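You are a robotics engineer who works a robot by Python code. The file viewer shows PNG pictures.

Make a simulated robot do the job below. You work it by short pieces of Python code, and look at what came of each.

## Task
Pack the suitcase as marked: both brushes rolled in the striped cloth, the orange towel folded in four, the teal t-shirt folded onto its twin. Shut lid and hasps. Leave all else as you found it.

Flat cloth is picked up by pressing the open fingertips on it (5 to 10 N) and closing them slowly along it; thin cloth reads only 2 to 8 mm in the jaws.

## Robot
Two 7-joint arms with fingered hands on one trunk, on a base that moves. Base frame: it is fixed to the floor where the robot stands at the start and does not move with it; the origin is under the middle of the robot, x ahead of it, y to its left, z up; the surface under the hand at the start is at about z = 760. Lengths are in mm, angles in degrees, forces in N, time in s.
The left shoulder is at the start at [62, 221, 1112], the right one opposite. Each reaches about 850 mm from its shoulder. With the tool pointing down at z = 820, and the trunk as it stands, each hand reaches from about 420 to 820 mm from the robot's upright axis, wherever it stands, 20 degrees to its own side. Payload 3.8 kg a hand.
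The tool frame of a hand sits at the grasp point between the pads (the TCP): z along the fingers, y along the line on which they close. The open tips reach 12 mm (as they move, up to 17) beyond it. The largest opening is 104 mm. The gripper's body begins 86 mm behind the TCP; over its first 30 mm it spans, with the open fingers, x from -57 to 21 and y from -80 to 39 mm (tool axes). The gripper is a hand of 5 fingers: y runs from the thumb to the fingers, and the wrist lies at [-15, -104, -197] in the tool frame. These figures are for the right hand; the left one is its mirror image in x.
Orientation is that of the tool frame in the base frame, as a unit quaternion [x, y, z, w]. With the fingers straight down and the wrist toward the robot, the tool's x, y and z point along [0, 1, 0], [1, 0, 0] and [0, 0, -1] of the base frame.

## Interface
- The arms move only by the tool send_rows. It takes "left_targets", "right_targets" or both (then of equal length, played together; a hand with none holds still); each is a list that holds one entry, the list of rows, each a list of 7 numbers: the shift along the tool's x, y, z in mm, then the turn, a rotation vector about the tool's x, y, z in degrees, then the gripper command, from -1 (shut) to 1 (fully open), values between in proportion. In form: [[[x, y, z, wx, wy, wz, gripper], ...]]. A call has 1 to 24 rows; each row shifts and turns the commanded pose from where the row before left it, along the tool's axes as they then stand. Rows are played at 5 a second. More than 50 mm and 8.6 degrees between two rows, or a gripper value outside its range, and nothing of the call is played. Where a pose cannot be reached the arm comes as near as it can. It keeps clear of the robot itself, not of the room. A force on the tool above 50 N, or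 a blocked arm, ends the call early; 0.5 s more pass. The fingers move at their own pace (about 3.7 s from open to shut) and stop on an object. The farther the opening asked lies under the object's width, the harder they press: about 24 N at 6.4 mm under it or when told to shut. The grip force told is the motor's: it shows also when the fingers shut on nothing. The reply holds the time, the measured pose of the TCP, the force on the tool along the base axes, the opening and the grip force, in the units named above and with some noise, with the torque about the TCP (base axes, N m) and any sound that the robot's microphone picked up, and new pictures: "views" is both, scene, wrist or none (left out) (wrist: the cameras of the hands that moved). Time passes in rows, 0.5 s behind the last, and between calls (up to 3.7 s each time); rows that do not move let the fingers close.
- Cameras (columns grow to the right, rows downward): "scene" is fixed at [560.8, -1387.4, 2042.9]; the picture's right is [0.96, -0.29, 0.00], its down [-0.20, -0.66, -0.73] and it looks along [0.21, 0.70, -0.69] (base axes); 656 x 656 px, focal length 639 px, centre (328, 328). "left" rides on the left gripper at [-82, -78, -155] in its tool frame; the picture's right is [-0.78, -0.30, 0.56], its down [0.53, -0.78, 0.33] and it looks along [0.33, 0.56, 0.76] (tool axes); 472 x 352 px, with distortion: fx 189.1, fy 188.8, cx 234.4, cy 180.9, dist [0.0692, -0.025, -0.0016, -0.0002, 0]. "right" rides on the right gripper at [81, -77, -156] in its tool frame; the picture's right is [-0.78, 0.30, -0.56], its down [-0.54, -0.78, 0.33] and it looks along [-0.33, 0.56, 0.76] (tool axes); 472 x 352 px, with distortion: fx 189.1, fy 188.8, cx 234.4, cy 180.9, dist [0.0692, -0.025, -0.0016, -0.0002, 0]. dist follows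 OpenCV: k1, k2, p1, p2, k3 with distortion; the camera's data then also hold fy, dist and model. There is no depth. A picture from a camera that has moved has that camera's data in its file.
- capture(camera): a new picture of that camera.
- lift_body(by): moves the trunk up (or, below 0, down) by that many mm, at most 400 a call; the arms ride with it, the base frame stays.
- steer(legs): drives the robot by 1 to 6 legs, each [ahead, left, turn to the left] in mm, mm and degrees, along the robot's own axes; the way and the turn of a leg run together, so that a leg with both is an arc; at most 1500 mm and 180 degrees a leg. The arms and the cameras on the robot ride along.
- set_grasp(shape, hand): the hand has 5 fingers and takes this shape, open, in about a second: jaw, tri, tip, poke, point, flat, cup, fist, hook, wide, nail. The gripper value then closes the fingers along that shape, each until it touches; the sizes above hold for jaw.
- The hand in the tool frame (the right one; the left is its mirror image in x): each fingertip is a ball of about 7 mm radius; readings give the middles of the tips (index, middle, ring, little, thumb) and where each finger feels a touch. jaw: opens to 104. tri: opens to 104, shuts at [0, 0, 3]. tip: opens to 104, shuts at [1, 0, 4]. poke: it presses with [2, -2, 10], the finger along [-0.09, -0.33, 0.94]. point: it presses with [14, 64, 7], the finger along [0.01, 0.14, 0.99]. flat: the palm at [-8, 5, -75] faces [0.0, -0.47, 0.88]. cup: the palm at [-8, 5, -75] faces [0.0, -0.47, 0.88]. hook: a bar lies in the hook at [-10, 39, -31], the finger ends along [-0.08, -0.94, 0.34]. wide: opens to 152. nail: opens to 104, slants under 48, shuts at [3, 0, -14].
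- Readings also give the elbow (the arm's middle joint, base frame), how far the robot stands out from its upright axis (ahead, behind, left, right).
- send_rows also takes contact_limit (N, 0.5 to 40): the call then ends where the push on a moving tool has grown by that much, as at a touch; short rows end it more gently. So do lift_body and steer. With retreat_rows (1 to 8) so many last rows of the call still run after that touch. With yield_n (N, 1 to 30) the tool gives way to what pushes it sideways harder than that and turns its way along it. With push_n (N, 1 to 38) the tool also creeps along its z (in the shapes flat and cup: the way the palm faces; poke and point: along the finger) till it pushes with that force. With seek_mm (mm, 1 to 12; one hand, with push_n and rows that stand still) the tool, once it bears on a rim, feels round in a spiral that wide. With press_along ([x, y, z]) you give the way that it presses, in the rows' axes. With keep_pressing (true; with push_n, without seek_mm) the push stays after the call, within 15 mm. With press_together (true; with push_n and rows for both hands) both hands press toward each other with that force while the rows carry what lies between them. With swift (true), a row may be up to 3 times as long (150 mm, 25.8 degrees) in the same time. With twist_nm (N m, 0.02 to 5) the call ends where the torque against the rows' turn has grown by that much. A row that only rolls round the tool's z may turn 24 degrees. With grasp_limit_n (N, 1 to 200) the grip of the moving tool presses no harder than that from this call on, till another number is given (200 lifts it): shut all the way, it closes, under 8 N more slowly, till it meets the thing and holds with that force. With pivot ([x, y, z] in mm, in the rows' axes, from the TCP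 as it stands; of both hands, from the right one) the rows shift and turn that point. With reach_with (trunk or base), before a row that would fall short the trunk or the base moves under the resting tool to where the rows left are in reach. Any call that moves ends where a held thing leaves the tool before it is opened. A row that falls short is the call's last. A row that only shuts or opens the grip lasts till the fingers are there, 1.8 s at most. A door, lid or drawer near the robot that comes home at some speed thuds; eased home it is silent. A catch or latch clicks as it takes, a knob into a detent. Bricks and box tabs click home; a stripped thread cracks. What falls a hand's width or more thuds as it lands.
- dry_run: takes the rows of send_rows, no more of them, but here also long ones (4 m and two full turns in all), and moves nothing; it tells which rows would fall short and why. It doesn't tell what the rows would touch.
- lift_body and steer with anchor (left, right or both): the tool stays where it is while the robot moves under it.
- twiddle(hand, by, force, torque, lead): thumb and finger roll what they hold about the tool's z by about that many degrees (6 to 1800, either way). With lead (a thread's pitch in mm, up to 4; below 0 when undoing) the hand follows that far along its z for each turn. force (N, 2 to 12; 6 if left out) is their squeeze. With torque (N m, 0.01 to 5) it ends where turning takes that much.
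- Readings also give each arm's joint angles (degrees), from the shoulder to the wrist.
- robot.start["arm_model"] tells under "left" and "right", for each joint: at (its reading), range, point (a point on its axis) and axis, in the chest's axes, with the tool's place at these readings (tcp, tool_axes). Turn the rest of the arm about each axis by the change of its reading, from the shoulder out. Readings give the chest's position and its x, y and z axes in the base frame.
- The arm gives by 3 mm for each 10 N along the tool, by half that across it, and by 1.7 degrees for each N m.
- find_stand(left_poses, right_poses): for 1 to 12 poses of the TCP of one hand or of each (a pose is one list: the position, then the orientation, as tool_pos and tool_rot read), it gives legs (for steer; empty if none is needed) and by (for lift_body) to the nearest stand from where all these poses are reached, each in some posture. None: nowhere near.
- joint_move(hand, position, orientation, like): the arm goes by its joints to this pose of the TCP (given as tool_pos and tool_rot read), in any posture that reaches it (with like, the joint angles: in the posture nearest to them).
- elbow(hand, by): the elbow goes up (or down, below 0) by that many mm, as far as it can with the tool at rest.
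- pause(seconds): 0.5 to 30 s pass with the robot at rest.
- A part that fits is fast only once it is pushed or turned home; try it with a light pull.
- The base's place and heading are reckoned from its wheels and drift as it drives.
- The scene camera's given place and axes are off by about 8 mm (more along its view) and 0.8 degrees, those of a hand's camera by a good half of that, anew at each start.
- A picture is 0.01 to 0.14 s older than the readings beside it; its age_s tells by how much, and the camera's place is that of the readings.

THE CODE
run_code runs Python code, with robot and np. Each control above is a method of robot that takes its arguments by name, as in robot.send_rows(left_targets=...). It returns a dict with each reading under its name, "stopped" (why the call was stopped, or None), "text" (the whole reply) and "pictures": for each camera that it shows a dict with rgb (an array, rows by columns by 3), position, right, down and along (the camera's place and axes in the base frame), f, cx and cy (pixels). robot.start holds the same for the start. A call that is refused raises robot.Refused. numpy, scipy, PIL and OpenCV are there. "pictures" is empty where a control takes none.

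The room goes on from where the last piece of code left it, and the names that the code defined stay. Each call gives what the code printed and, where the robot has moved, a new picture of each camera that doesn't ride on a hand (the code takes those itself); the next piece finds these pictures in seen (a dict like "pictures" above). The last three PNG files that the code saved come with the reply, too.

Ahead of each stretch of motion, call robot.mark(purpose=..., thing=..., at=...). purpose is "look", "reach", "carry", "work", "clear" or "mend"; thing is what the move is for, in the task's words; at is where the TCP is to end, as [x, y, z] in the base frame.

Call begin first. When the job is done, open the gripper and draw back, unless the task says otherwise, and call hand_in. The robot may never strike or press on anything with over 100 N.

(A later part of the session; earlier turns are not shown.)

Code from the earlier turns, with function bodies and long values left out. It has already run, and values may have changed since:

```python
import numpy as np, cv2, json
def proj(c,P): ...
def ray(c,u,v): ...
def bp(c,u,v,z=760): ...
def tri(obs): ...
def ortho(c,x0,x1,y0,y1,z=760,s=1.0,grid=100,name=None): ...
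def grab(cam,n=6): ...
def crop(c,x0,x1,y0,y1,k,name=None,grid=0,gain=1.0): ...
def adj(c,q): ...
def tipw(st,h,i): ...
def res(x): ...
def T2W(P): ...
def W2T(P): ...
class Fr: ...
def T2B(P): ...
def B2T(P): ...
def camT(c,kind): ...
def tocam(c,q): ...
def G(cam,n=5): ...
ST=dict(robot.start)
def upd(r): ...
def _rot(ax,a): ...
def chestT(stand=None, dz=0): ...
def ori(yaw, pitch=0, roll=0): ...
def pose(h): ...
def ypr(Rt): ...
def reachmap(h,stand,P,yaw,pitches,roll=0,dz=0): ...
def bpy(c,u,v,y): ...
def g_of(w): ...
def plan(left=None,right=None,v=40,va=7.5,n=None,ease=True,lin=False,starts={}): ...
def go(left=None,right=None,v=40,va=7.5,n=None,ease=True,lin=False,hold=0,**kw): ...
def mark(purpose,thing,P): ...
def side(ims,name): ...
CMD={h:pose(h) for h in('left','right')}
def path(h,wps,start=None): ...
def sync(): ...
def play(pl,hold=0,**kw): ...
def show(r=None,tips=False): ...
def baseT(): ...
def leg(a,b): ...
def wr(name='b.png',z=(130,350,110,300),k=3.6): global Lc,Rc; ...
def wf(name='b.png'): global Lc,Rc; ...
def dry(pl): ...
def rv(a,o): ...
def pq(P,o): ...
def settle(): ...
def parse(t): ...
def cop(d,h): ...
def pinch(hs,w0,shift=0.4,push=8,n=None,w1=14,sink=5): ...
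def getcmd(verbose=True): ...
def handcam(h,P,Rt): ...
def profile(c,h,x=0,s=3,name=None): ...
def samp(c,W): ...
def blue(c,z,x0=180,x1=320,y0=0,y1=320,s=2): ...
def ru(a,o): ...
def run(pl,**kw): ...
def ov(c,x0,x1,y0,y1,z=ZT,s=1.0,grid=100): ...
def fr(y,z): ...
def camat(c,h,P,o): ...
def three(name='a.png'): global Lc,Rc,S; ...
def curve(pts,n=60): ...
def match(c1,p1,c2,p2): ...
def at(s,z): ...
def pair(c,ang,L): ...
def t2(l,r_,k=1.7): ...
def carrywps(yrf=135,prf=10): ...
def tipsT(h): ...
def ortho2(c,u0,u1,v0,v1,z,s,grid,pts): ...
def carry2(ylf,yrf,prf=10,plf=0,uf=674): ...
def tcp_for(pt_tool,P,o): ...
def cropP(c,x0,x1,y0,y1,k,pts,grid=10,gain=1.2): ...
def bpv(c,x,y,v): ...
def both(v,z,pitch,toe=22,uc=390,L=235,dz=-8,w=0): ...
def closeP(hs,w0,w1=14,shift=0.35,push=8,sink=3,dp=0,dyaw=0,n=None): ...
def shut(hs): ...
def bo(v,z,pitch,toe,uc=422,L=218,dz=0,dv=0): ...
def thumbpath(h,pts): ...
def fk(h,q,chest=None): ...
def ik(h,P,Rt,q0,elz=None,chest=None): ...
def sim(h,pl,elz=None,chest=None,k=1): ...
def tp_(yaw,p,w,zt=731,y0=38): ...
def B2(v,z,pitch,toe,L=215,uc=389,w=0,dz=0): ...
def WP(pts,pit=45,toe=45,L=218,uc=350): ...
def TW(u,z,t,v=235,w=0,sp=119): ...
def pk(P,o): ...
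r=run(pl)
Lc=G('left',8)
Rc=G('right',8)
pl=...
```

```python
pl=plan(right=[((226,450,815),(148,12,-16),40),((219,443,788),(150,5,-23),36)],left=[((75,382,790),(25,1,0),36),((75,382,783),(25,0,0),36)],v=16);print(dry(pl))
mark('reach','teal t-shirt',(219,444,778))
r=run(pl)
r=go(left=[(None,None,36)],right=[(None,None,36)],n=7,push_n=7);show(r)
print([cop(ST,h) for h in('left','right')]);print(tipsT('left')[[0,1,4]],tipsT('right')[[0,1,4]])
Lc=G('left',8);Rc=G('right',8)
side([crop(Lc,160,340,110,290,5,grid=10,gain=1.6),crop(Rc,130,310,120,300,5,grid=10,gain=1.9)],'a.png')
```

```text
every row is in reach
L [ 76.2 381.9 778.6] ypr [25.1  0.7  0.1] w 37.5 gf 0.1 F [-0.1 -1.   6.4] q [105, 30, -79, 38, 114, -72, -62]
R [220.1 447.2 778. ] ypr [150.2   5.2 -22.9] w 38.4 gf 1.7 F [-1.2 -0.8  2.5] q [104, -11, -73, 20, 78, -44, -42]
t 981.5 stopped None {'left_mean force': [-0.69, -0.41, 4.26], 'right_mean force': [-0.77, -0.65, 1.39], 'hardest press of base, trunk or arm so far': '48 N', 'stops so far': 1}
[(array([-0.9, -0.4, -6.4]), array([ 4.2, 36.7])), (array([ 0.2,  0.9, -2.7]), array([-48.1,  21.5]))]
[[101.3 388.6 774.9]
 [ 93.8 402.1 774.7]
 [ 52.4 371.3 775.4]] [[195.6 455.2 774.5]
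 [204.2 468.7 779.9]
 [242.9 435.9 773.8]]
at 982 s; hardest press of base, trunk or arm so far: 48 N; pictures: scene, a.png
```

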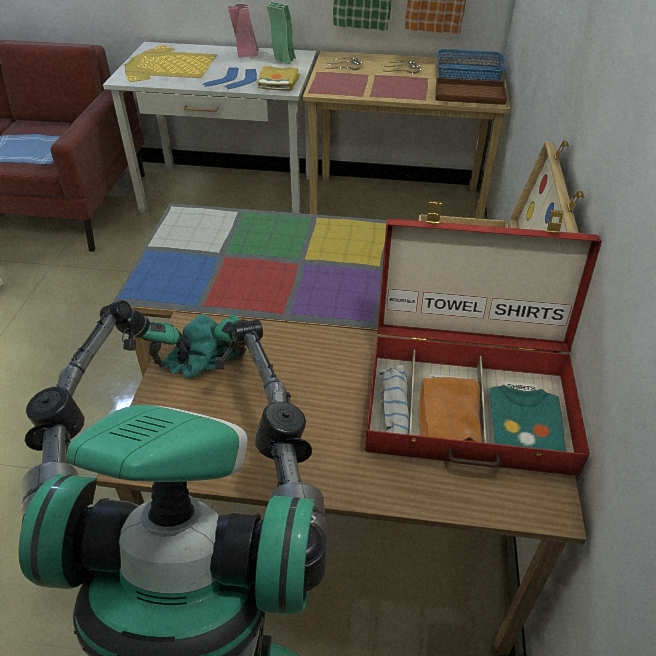

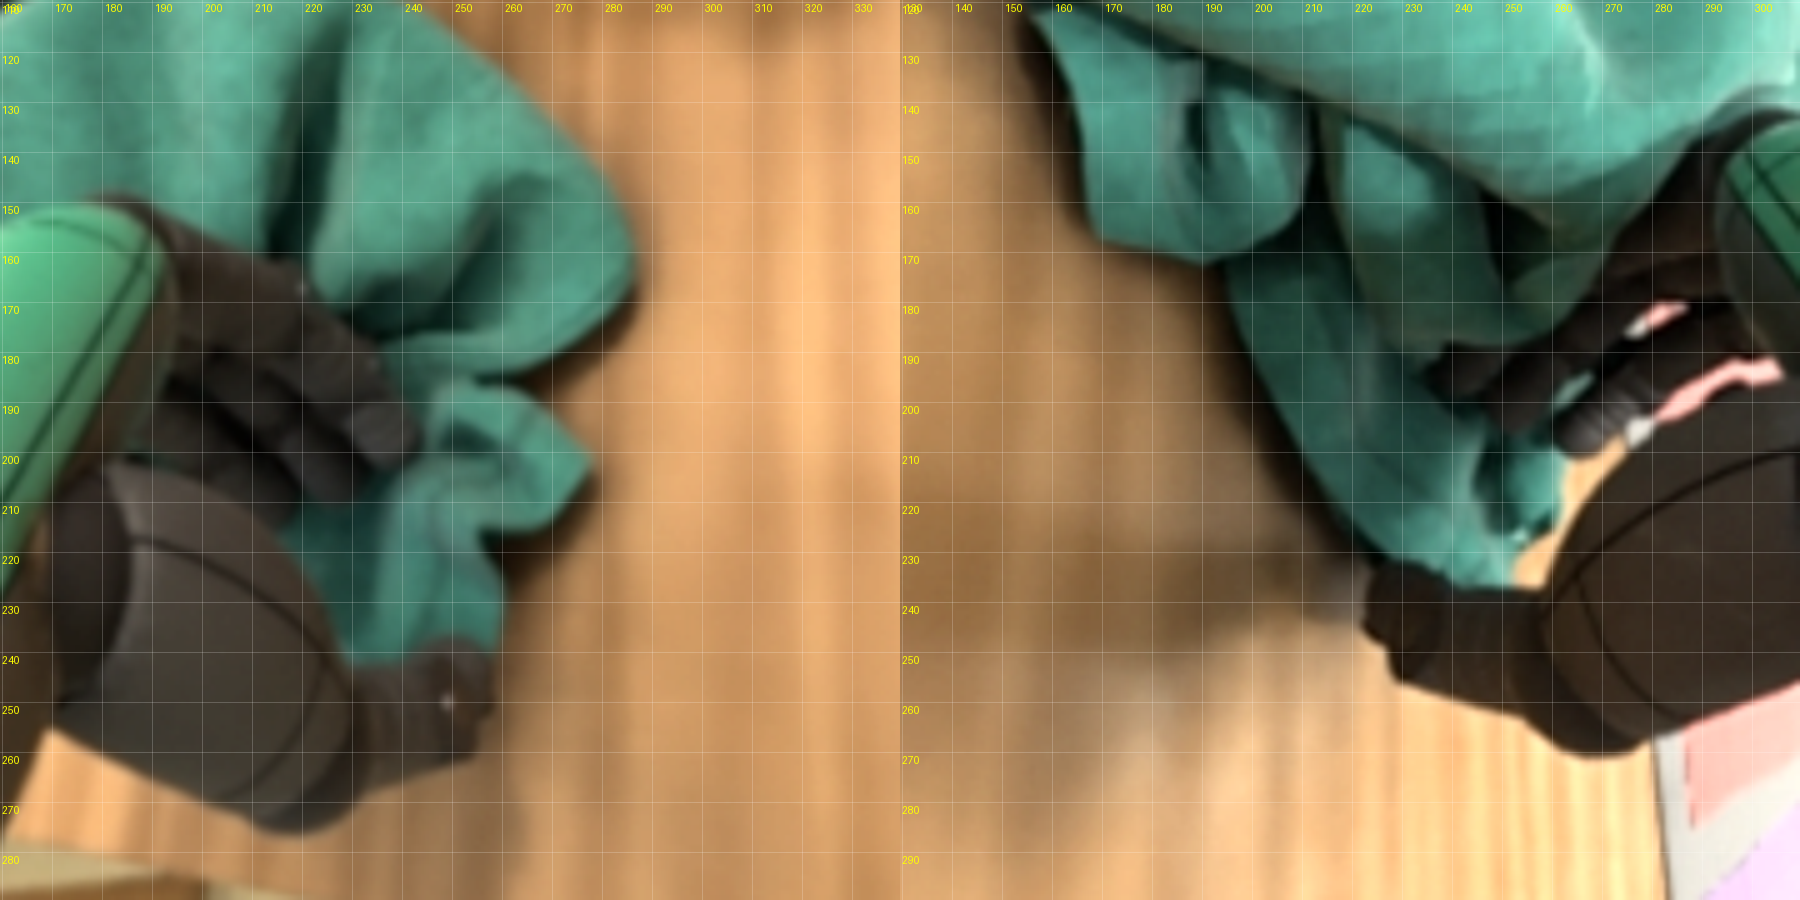

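```python
mark('work','teal t-shirt',(222,444,777))
PL=CMD['left'][0];PR=CMD['right'][0]
r=go(left=[(PL+[-2,-1,-2],(25,2,0),10)],right=[(PR+[2,-3,-2],(150,5,-23),10)],n=8,ease=False,push_n=6);show(r)
r=go(left=[(None,None,0)],right=[(None,None,0)],n=1,hold=2);show(r)
getcmd()
r=run(plan(left=[((70,365,815),(28,8,0),0)],right=[((235,420,818),(148,10,-18),0)],n=5));show(r)
wf('w0.png')
```

```text
L [ 74.9 380.5 777.4] ypr [25.1  1.6 -0. ] w 10.5 gf 6.5 F [ 0.6 -0.4  6.7] q [105, 31, -78, 39, 114, -72, -63]
R [221.5 445.9 777.3] ypr [149.5   5.4 -23.4] w 8.4 gf 4.5 F [-1.9  1.1  7. ] q [103, -8, -75, 25, 76, -43, -37]
t 983.6 stopped None {'hardest press of base, trunk or arm so far': '48 N', 'stops so far': 1}
L [ 74.3 380.6 776.6] ypr [25.1  1.5 -0.1] w 1.6 gf 23.8 F [-0.1  0.2  5.3] q [105, 31, -78, 39, 114, -72, -63]
R [221.2 445.1 776.9] ypr [149.7   5.3 -23.3] w 3.1 gf 24.4 F [-0.6 -2.7  6.6] q [103, -8, -75, 25, 76, -44, -37]
t 985.2 stopped None {'left_mean force': [0.3, -0.3, 6.88], 'right_mean force': [-1.45, -0.37, 7.38], 'hardest press of base, trunk or arm so far': '48 N', 'stops so far': 1}
left cmd [ 72.7 381.8 772. ] [25.   1.3 -0.1] tracked [ 74.9 380.5 777.4] meas [ 74.3 380.6 776.6]
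right cmd [222.6 446.6 772.2] [149.8   4.8 -23.2] tracked [221.5 445.9 777.3] meas [221.2 445.1 776.9]
L [ 70.8 364.2 815.4] ypr [28.   7.9 -0.1] w 0.0 gf 24.2 F [-0.6 -0.4  0.1] q [104, 42, -75, 56, 116, -68, -55]
R [234.8 420.  818.4] ypr [147.9   9.8 -18. ] w 2.2 gf 24.3 F [-1.1 -0.8 -0.3] q [106, 7, -78, 51, 78, -46, -22]
t 987.1 stopped None {'hardest press of base, trunk or arm so far': '48 N', 'stops so far': 1}
at 987 s; hardest press of base, trunk or arm so far: 48 N; pictures: scene, w0.png
```

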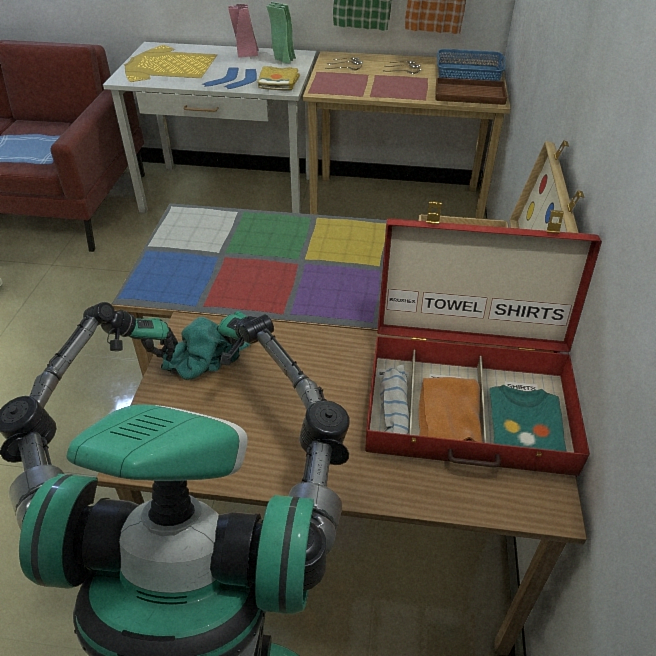

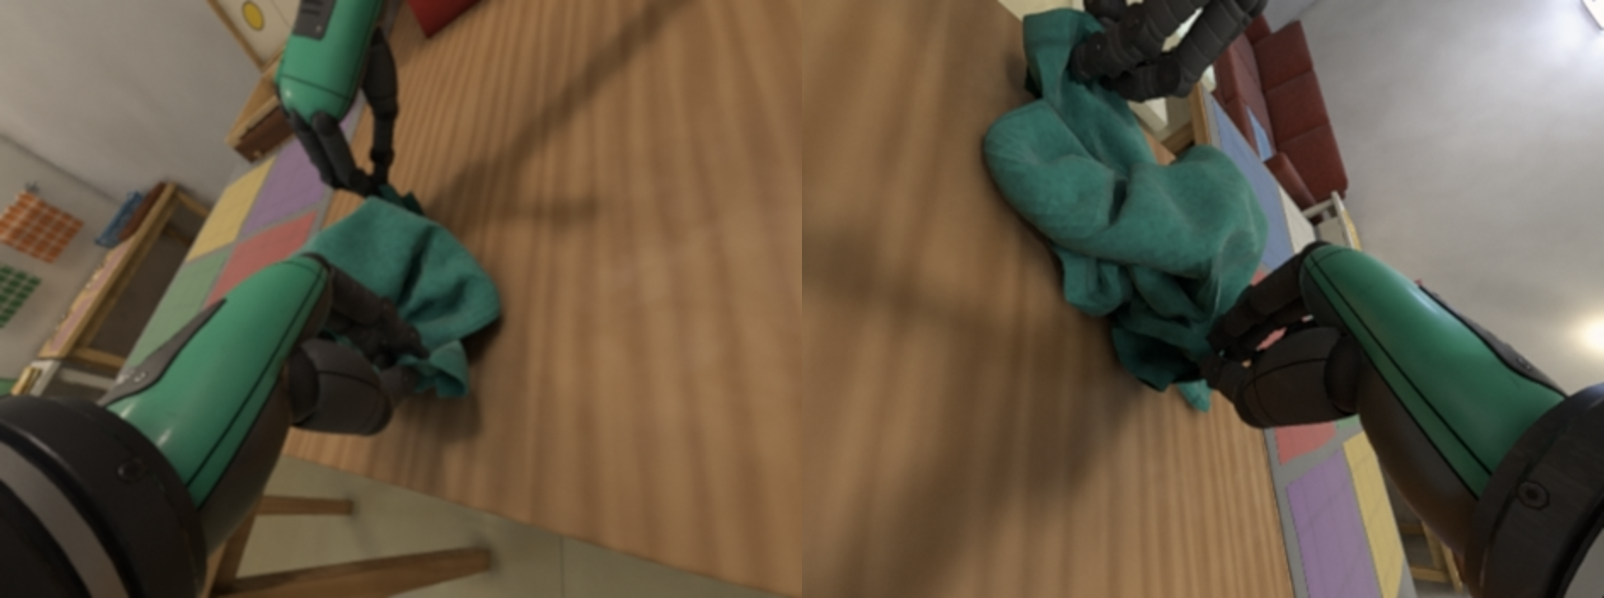

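```python
pl=plan(left=[((100,320,900),(36,18,0),0),((190,230,1060),(45,30,0),0)],right=[((295,350,900),(142,20,-8),0),((405,230,1060),(135,30,0),0)],v=25);print(dry(pl))
mark('work','teal t-shirt',(405,230,1060))
r=run(pl);show(r)
wf('w0.png');S=G('scene');crop(S,140,340,270,440,6,'c.png',grid=20,gain=1.5)
```

```text
every row is in reach
L [ 190.1  228.7 1060.4] ypr [45.1 30.1  0.1] w 0.0 gf 23.9 F [-0.8 -1.   0.1] q [122, 63, -69, 111, 98, -50, 8]
R [ 404.9  229.6 1060.6] ypr [135.   29.9   0.2] w 1.9 gf 24.7 F [-1.  -0.5 -1.3] q [112, 60, -57, 112, 92, -55, 12]
t 991.1 stopped None {'hardest press of base, trunk or arm so far': '48 N', 'stops so far': 1}
at 992 s; hardest press of base, trunk or arm so far: 48 N; pictures: scene, w0.png, c.png
```

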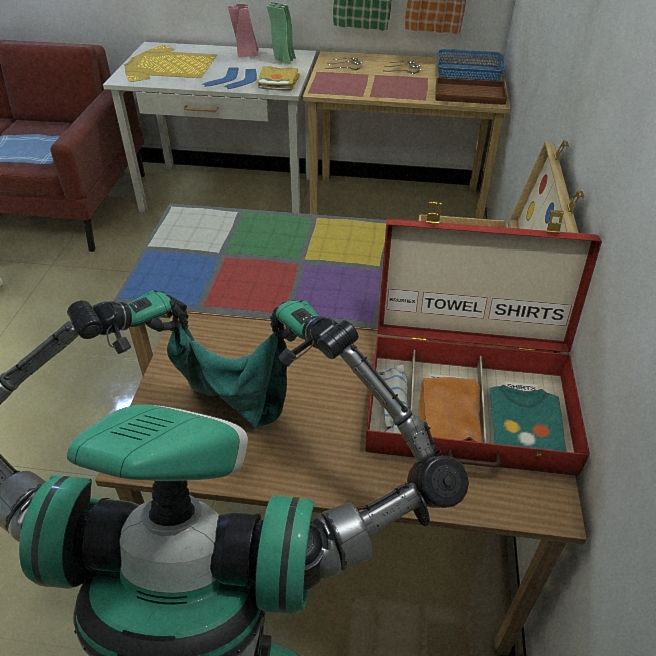

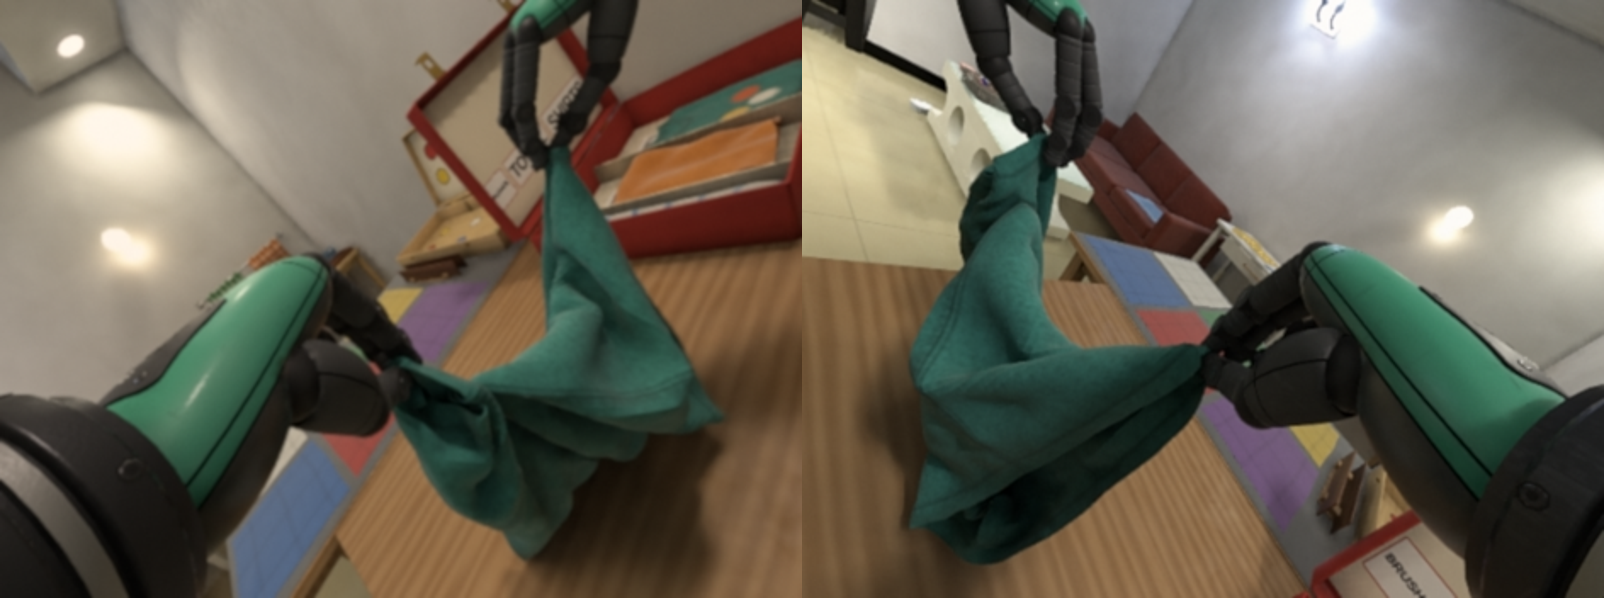

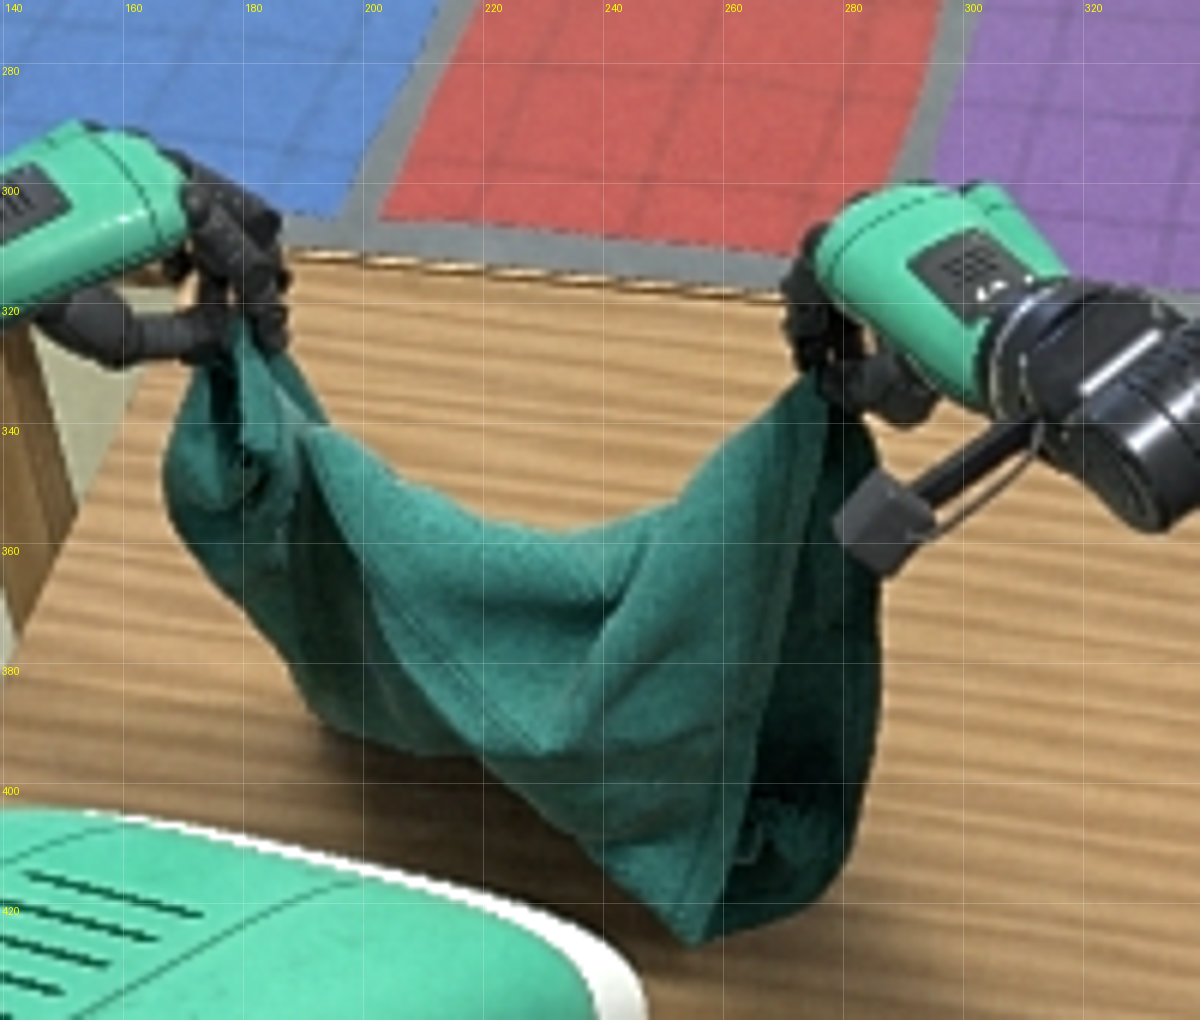

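```python
side([crop(Lc,210,450,70,340,3.6,grid=10,gain=1.7),crop(Rc,40,280,60,340,3.6,grid=10,gain=1.7)],'a.png')
A=tri([(Lc,725/1.7,418/1.7),(Rc,(910-802)/1.7,527/1.7),(S,255,427)]);print(A,np.linalg.norm(A[0]-pose('right')[0]))
B=tri([(Lc,470/1.7,380/1.7),(Rc,(1030-802)/1.7,207/1.7),(S,190,340)]);print(B,np.linalg.norm(A[0]-B[0]),np.linalg.norm(B[0]-pose('left')[0]))
Cc=tri([(Rc,(918-802)/1.7,385/1.7),(S,231,394)]);print(Cc,np.linalg.norm(A[0]-Cc[0]),np.linalg.norm(B[0]-Cc[0]))
```

```text
(array([349.9, 171.4, 797.9]), [2.2671237130157347, 3.7194809902164288, 3.559520936698881]) 274.6171777143962
(array([ 209.9,  222.3, 1021.6]), [5.697125450955434, 5.467901843533056, 9.696190267407214]) 268.71988329062646 44.01146640161939
(array([306.8, 155.8, 930.4]), [3.697164675241084, 3.6971646752409226]) 140.17107471334845 148.74945768185336
at 992 s; hardest press of base, trunk or arm so far: 48 N; pictures: a.png
```

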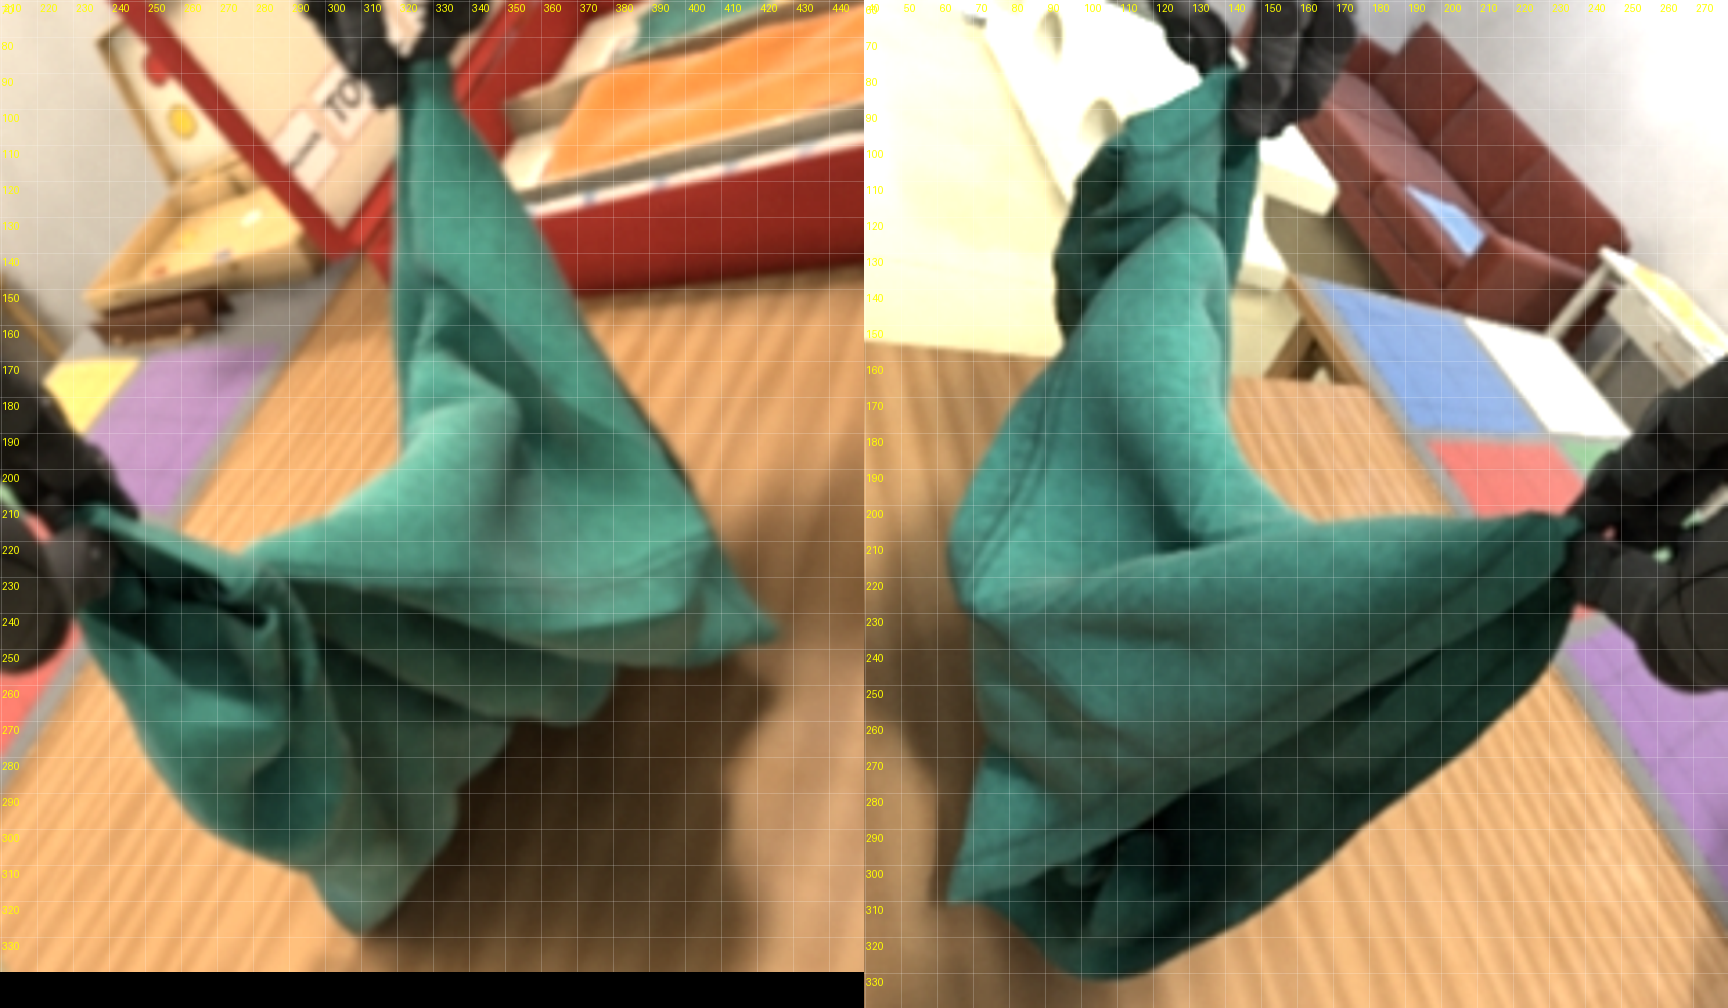

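```python
pl=plan(left=[((215,230,1110),(45,34,0),0),((260,240,1260),(45,42,0),0)],right=[((410,228,1050),(135,32,0),36),((500,150,1000),(150,55,0),60)],v=22);print(dry(pl))
mark('work','teal t-shirt',(260,240,1260))
r=run(pl,hold=2);show(r)
wf('w0.png');S=G('scene');crop(S,140,320,230,440,5,'c.png',grid=20,gain=1.6)
```

```text
every row is in reach
L [ 260.1  239.5 1260.1] ypr [45.  42.   0.1] w 0.0 gf 24.1 F [-1.  -1.  -0.1] q [139, 41, -65, 86, 97, -55, 13]
R [ 499.6  149.8 1000.3] ypr [150.1  55.   -0.1] w 59.8 gf 0.0 F [-0.8 -1.  -0.8] q [155, 101, -123, 125, 164, -35, -69]
t 995.8 stopped None {'left_mean force': [-1.4, -0.4, 0.08], 'right_mean force': [-1.26, -0.78, -0.66], 'hardest press of base, trunk or arm so far': '48 N', 'stops so far': 1}
at 998 s; hardest press of base, trunk or arm so far: 48 N; pictures: scene, w0.png, c.png
```

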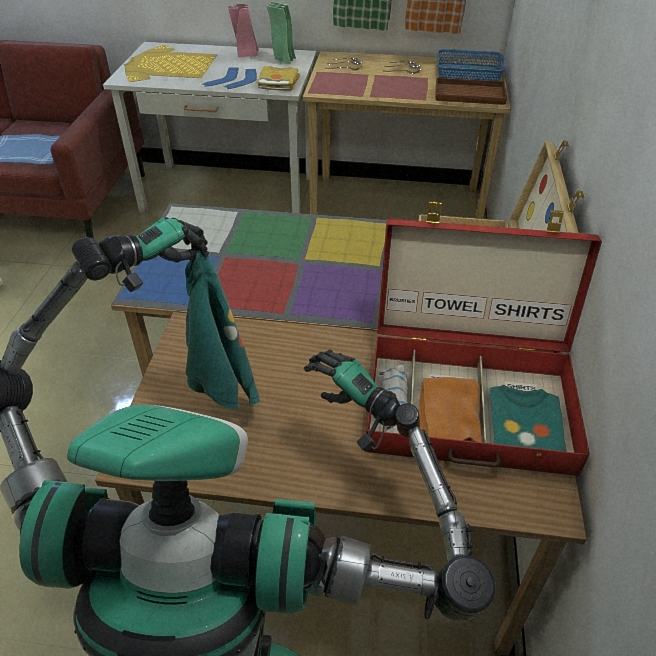

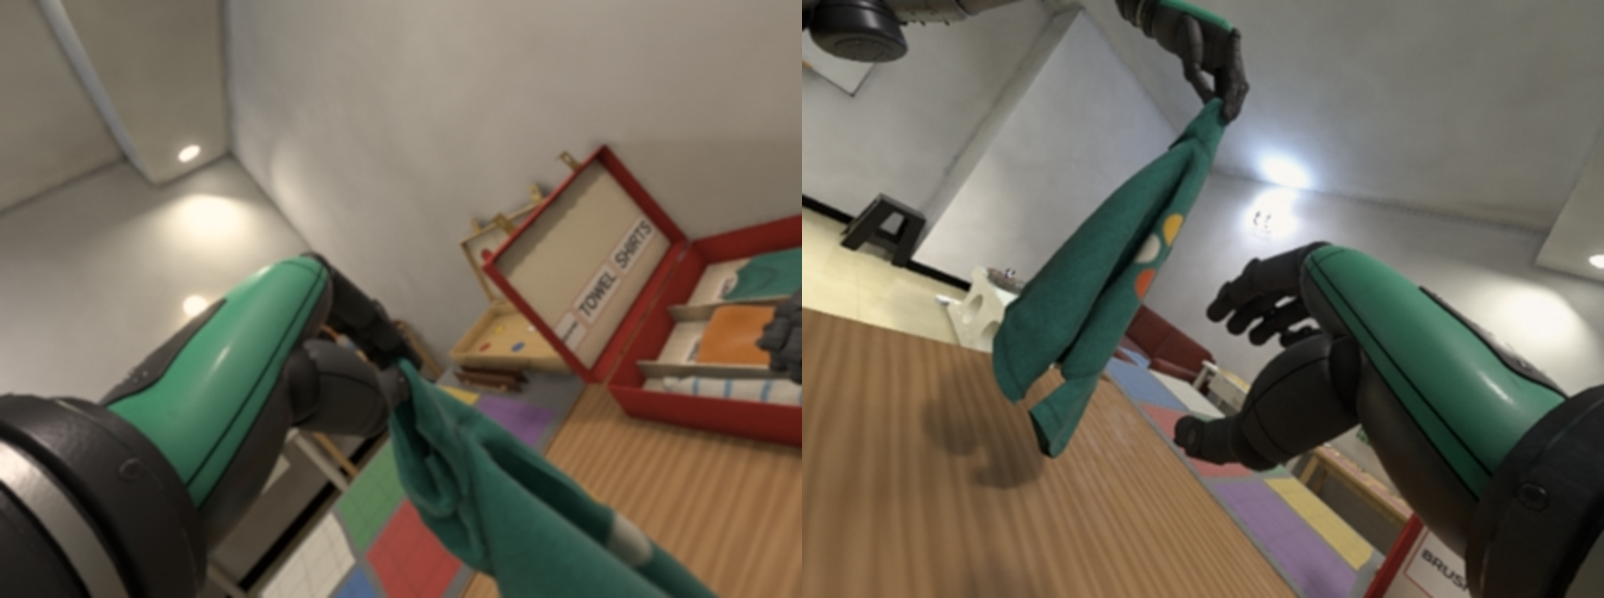

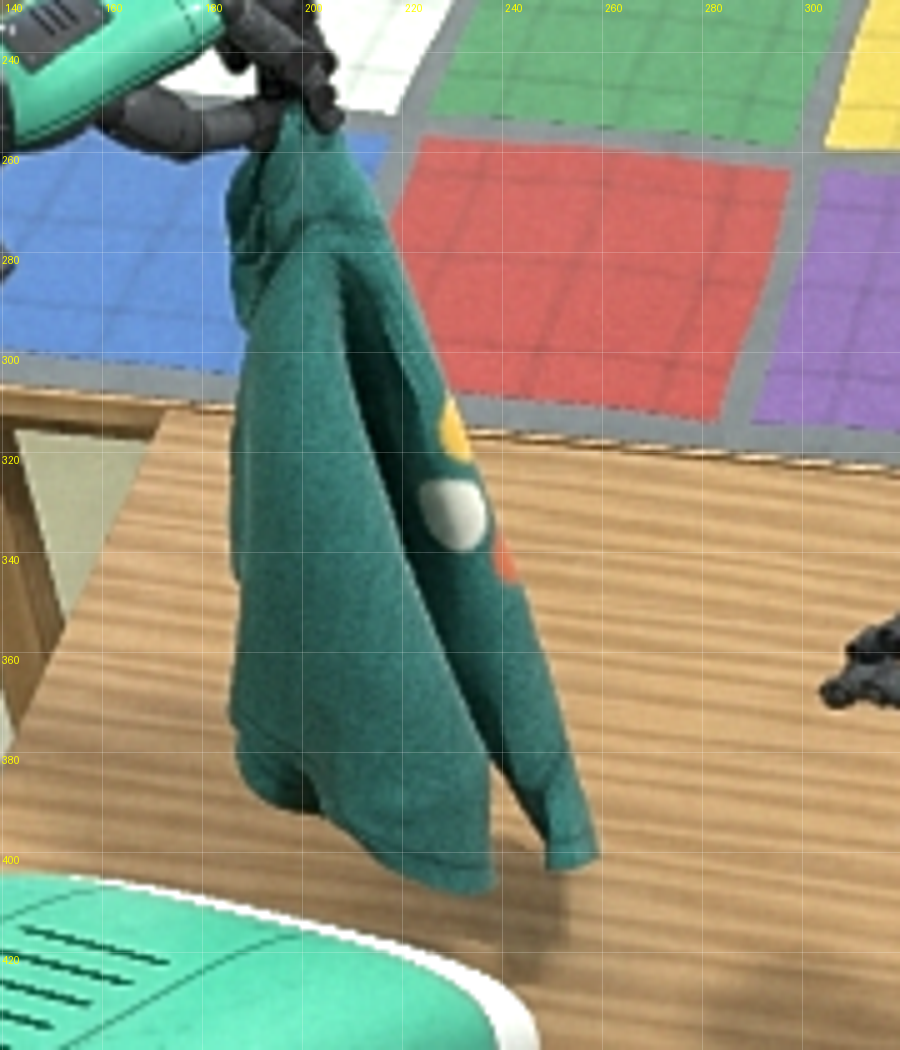

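```python
Rc=G('right',8);S=G('scene',8)
side([crop(Rc,100,200,170,290,8,grid=10,gain=2.0),crop(S,225,275,360,415,17,grid=5,gain=1.8)],'a.png')
side([crop(Lc,215,330,195,352,6,grid=10,gain=2.0),crop(Rc,190,270,40,130,10,grid=10,gain=2.0)],'b.png')
```

```text
at 998 s; hardest press of base, trunk or arm so far: 48 N; pictures: a.png, b.png
```

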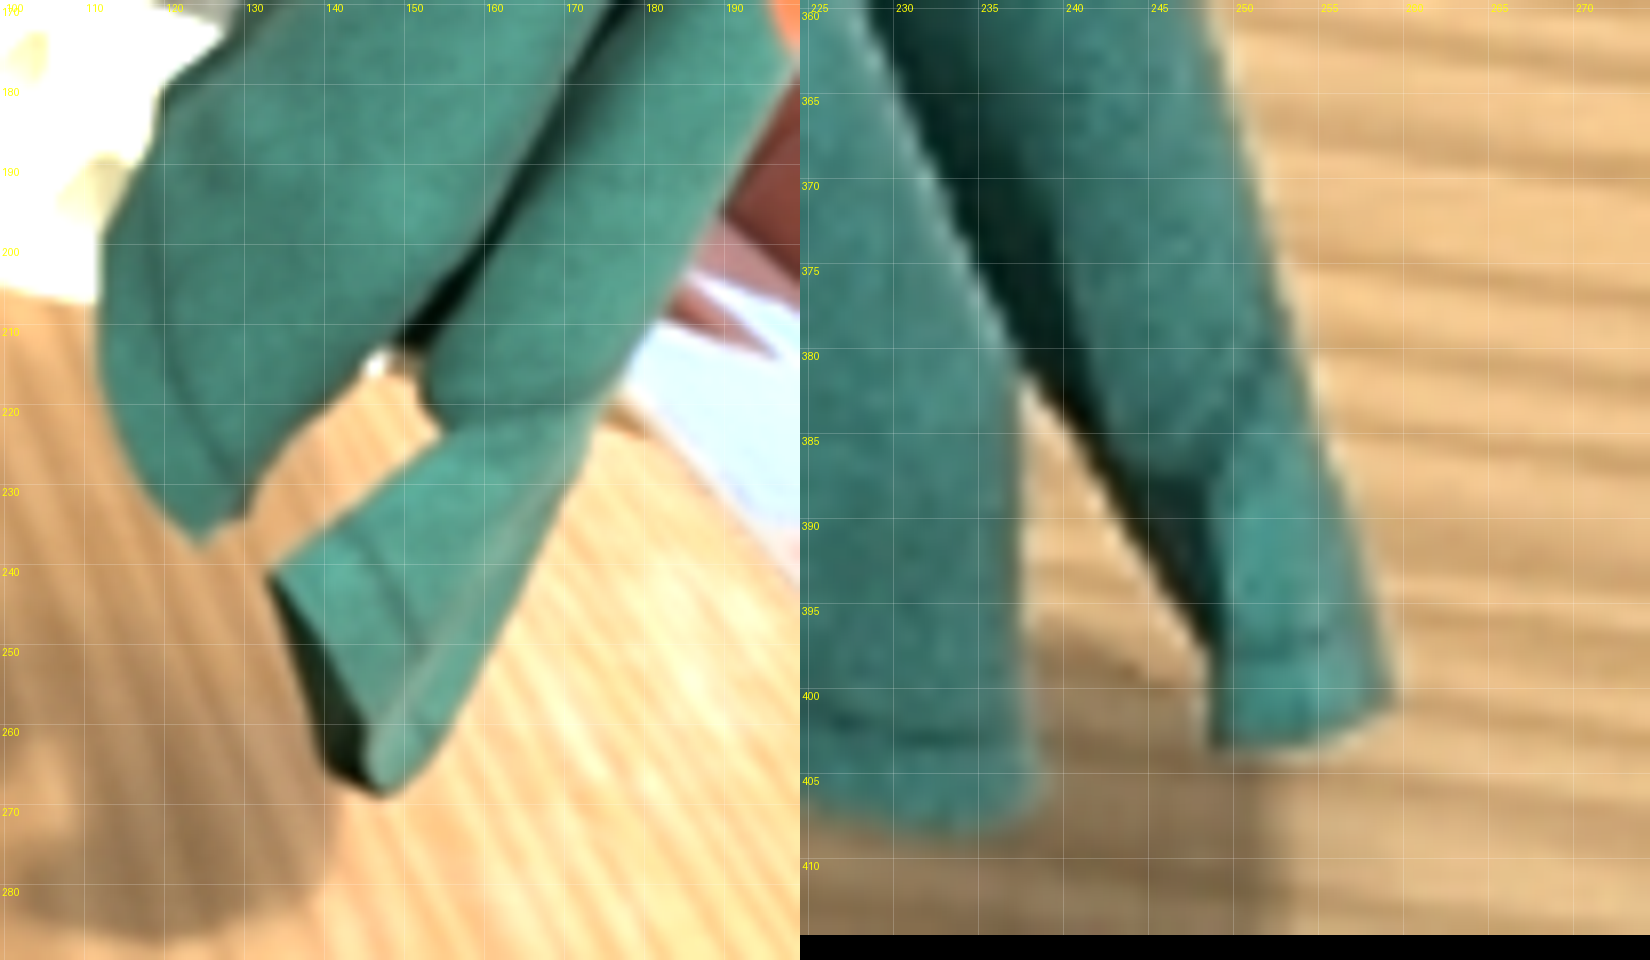

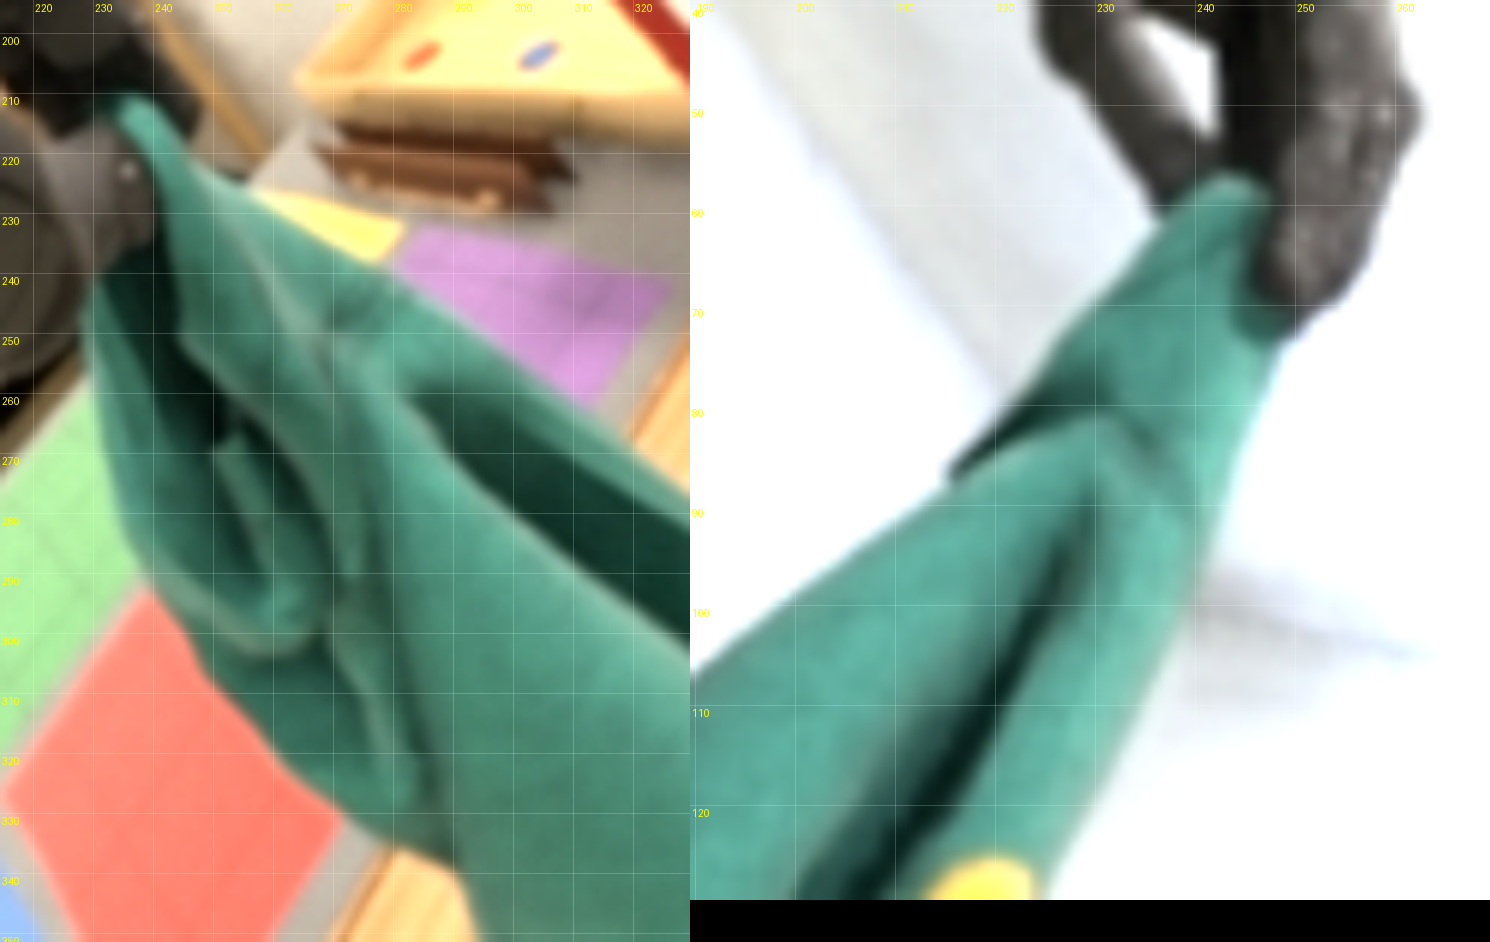

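```python
for a,b in (((133,241),(248.5,403)),((147,268),(259.5,401)),((140,265),(249,399)),((155,224),(248,387)),((124,237),(238,406)),((152,262),(258,399))):
    print(a,b,tri([(Rc,a[0]-3,a[1]-1),(S,b[0]+2,b[1]-2)]))
print(Rc['position'])
print('dots',tri([(Rc,(1174-802)/1.7-3,228/1.7-1),(S,230+2,315-2)]),tri([(Rc,(1150-802)/1.7-3,250/1.7-1),(S,231+2,332-2)]))
print(proj(S,pose('left')[0]),proj(Rc,pose('left')[0]))
```

```text
(133, 241) (248.5, 403) (array([332.5, 193.3, 855.3]), [10.190902035544676, 10.19090203554493])
(147, 268) (259.5, 401) (array([347. , 238.7, 814.3]), [8.80916901677932, 8.809169016779284])
(140, 265) (249, 399) (array([315.3, 251.1, 797. ]), [12.393652119348454, 12.39365211934846])
(155, 224) (248, 387) (array([328.2, 214.1, 889.7]), [10.259044387682321, 10.259044387682145])
(124, 237) (238, 406) (array([307. , 190.5, 844.4]), [9.32082224005332, 9.32082224005349])
(152, 262) (258, 399) (array([344.1, 240.5, 823.4]), [6.118376574862256, 6.118376574862308])
[ 607.    -5.2 1022.9]
dots (array([ 294.8,  244.3, 1093.6]), [9.569722374093566, 9.56972237409344]) (array([ 297.2,  231. , 1054.3]), [9.165131042418937, 9.165131042418865])
[203.4 255.5] [252.8  63. ]
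at 998 s; hardest press of base, trunk or arm so far: 48 N; pictures: none, as the robot has not moved
```

```python
tl=tipsT('left');tr=tipsT('right')
side([cropP(S,170,230,225,275,12,tl,grid=10,gain=2.2),cropP(S,295,355,345,410,12,tr,grid=10,gain=2.2)],'a.png')
side([cropP(Rc,205,300,160,280,7,tr,grid=10,gain=2.2),cropP(Rc,205,280,10,85,10,tl,grid=10,gain=2.2)],'b.png')
```

```text
at 998 s; hardest press of base, trunk or arm so far: 48 N; pictures: a.png, b.png
```

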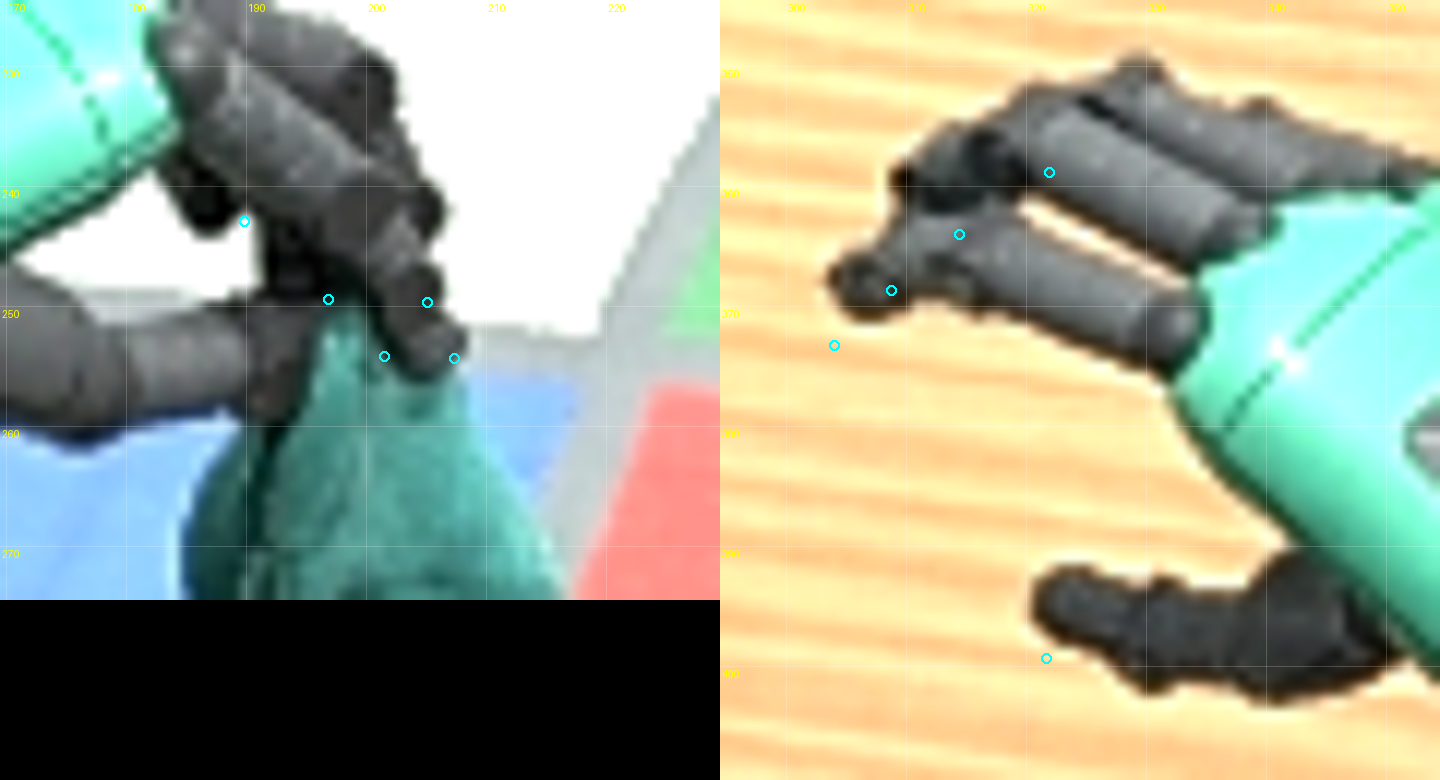

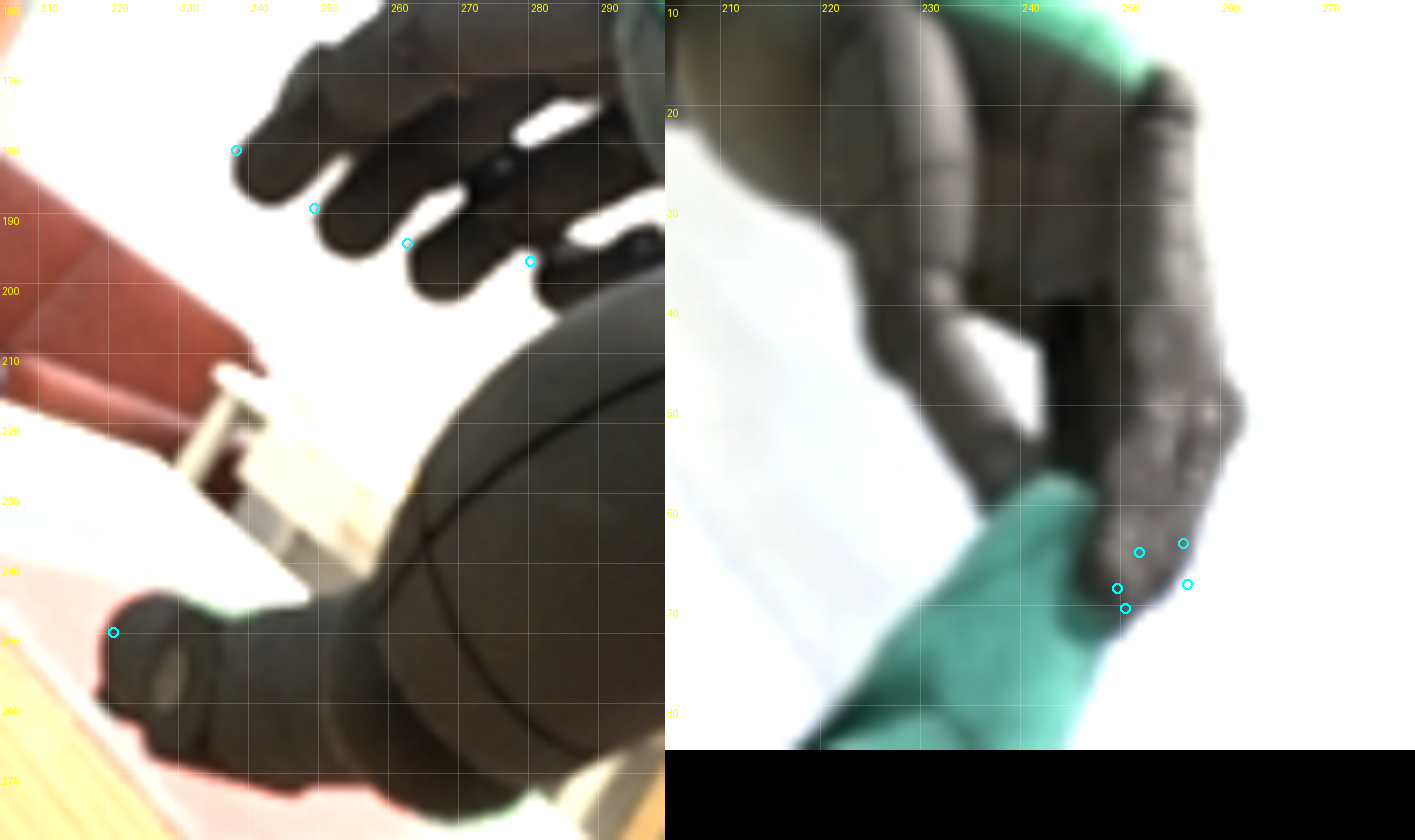

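```python
for a,b in (((133,241),(248.5,403)),((147,268),(259.5,401)),((140,265),(249,399)),((155,224),(248,387)),((124,237),(238,406)),((152,262),(258,399))):
    print(a,b,tri([(Rc,a[0]-3,a[1]-2),(S,b[0]-2.5,b[1]+4.5)]))
print(B2T(ST['right_elbow']))
```

```text
(133, 241) (248.5, 403) (array([324.2, 189.7, 847.4]), [1.1582581525160398, 1.15825815251626])
(147, 268) (259.5, 401) (array([339. , 235.1, 806.1]), [0.7246324551532288, 0.7246324551530697])
(140, 265) (249, 399) (array([306.4, 248.3, 787.8]), [2.8060326217598597, 2.8060326217598592])
(155, 224) (248, 387) (array([321.8, 208.5, 884.4]), [1.0110464863903619, 1.0110464863901405])
(124, 237) (238, 406) (array([298.2, 187. , 836.3]), [0.3551093925686158, 0.3551093925685021])
(152, 262) (258, 399) (array([337. , 235.9, 816.5]), [3.450873280430832, 3.4508732804310025])
[ 817.9 -245.3  952. ]
at 998 s; hardest press of base, trunk or arm so far: 48 N; pictures: none, as the robot has not moved
```

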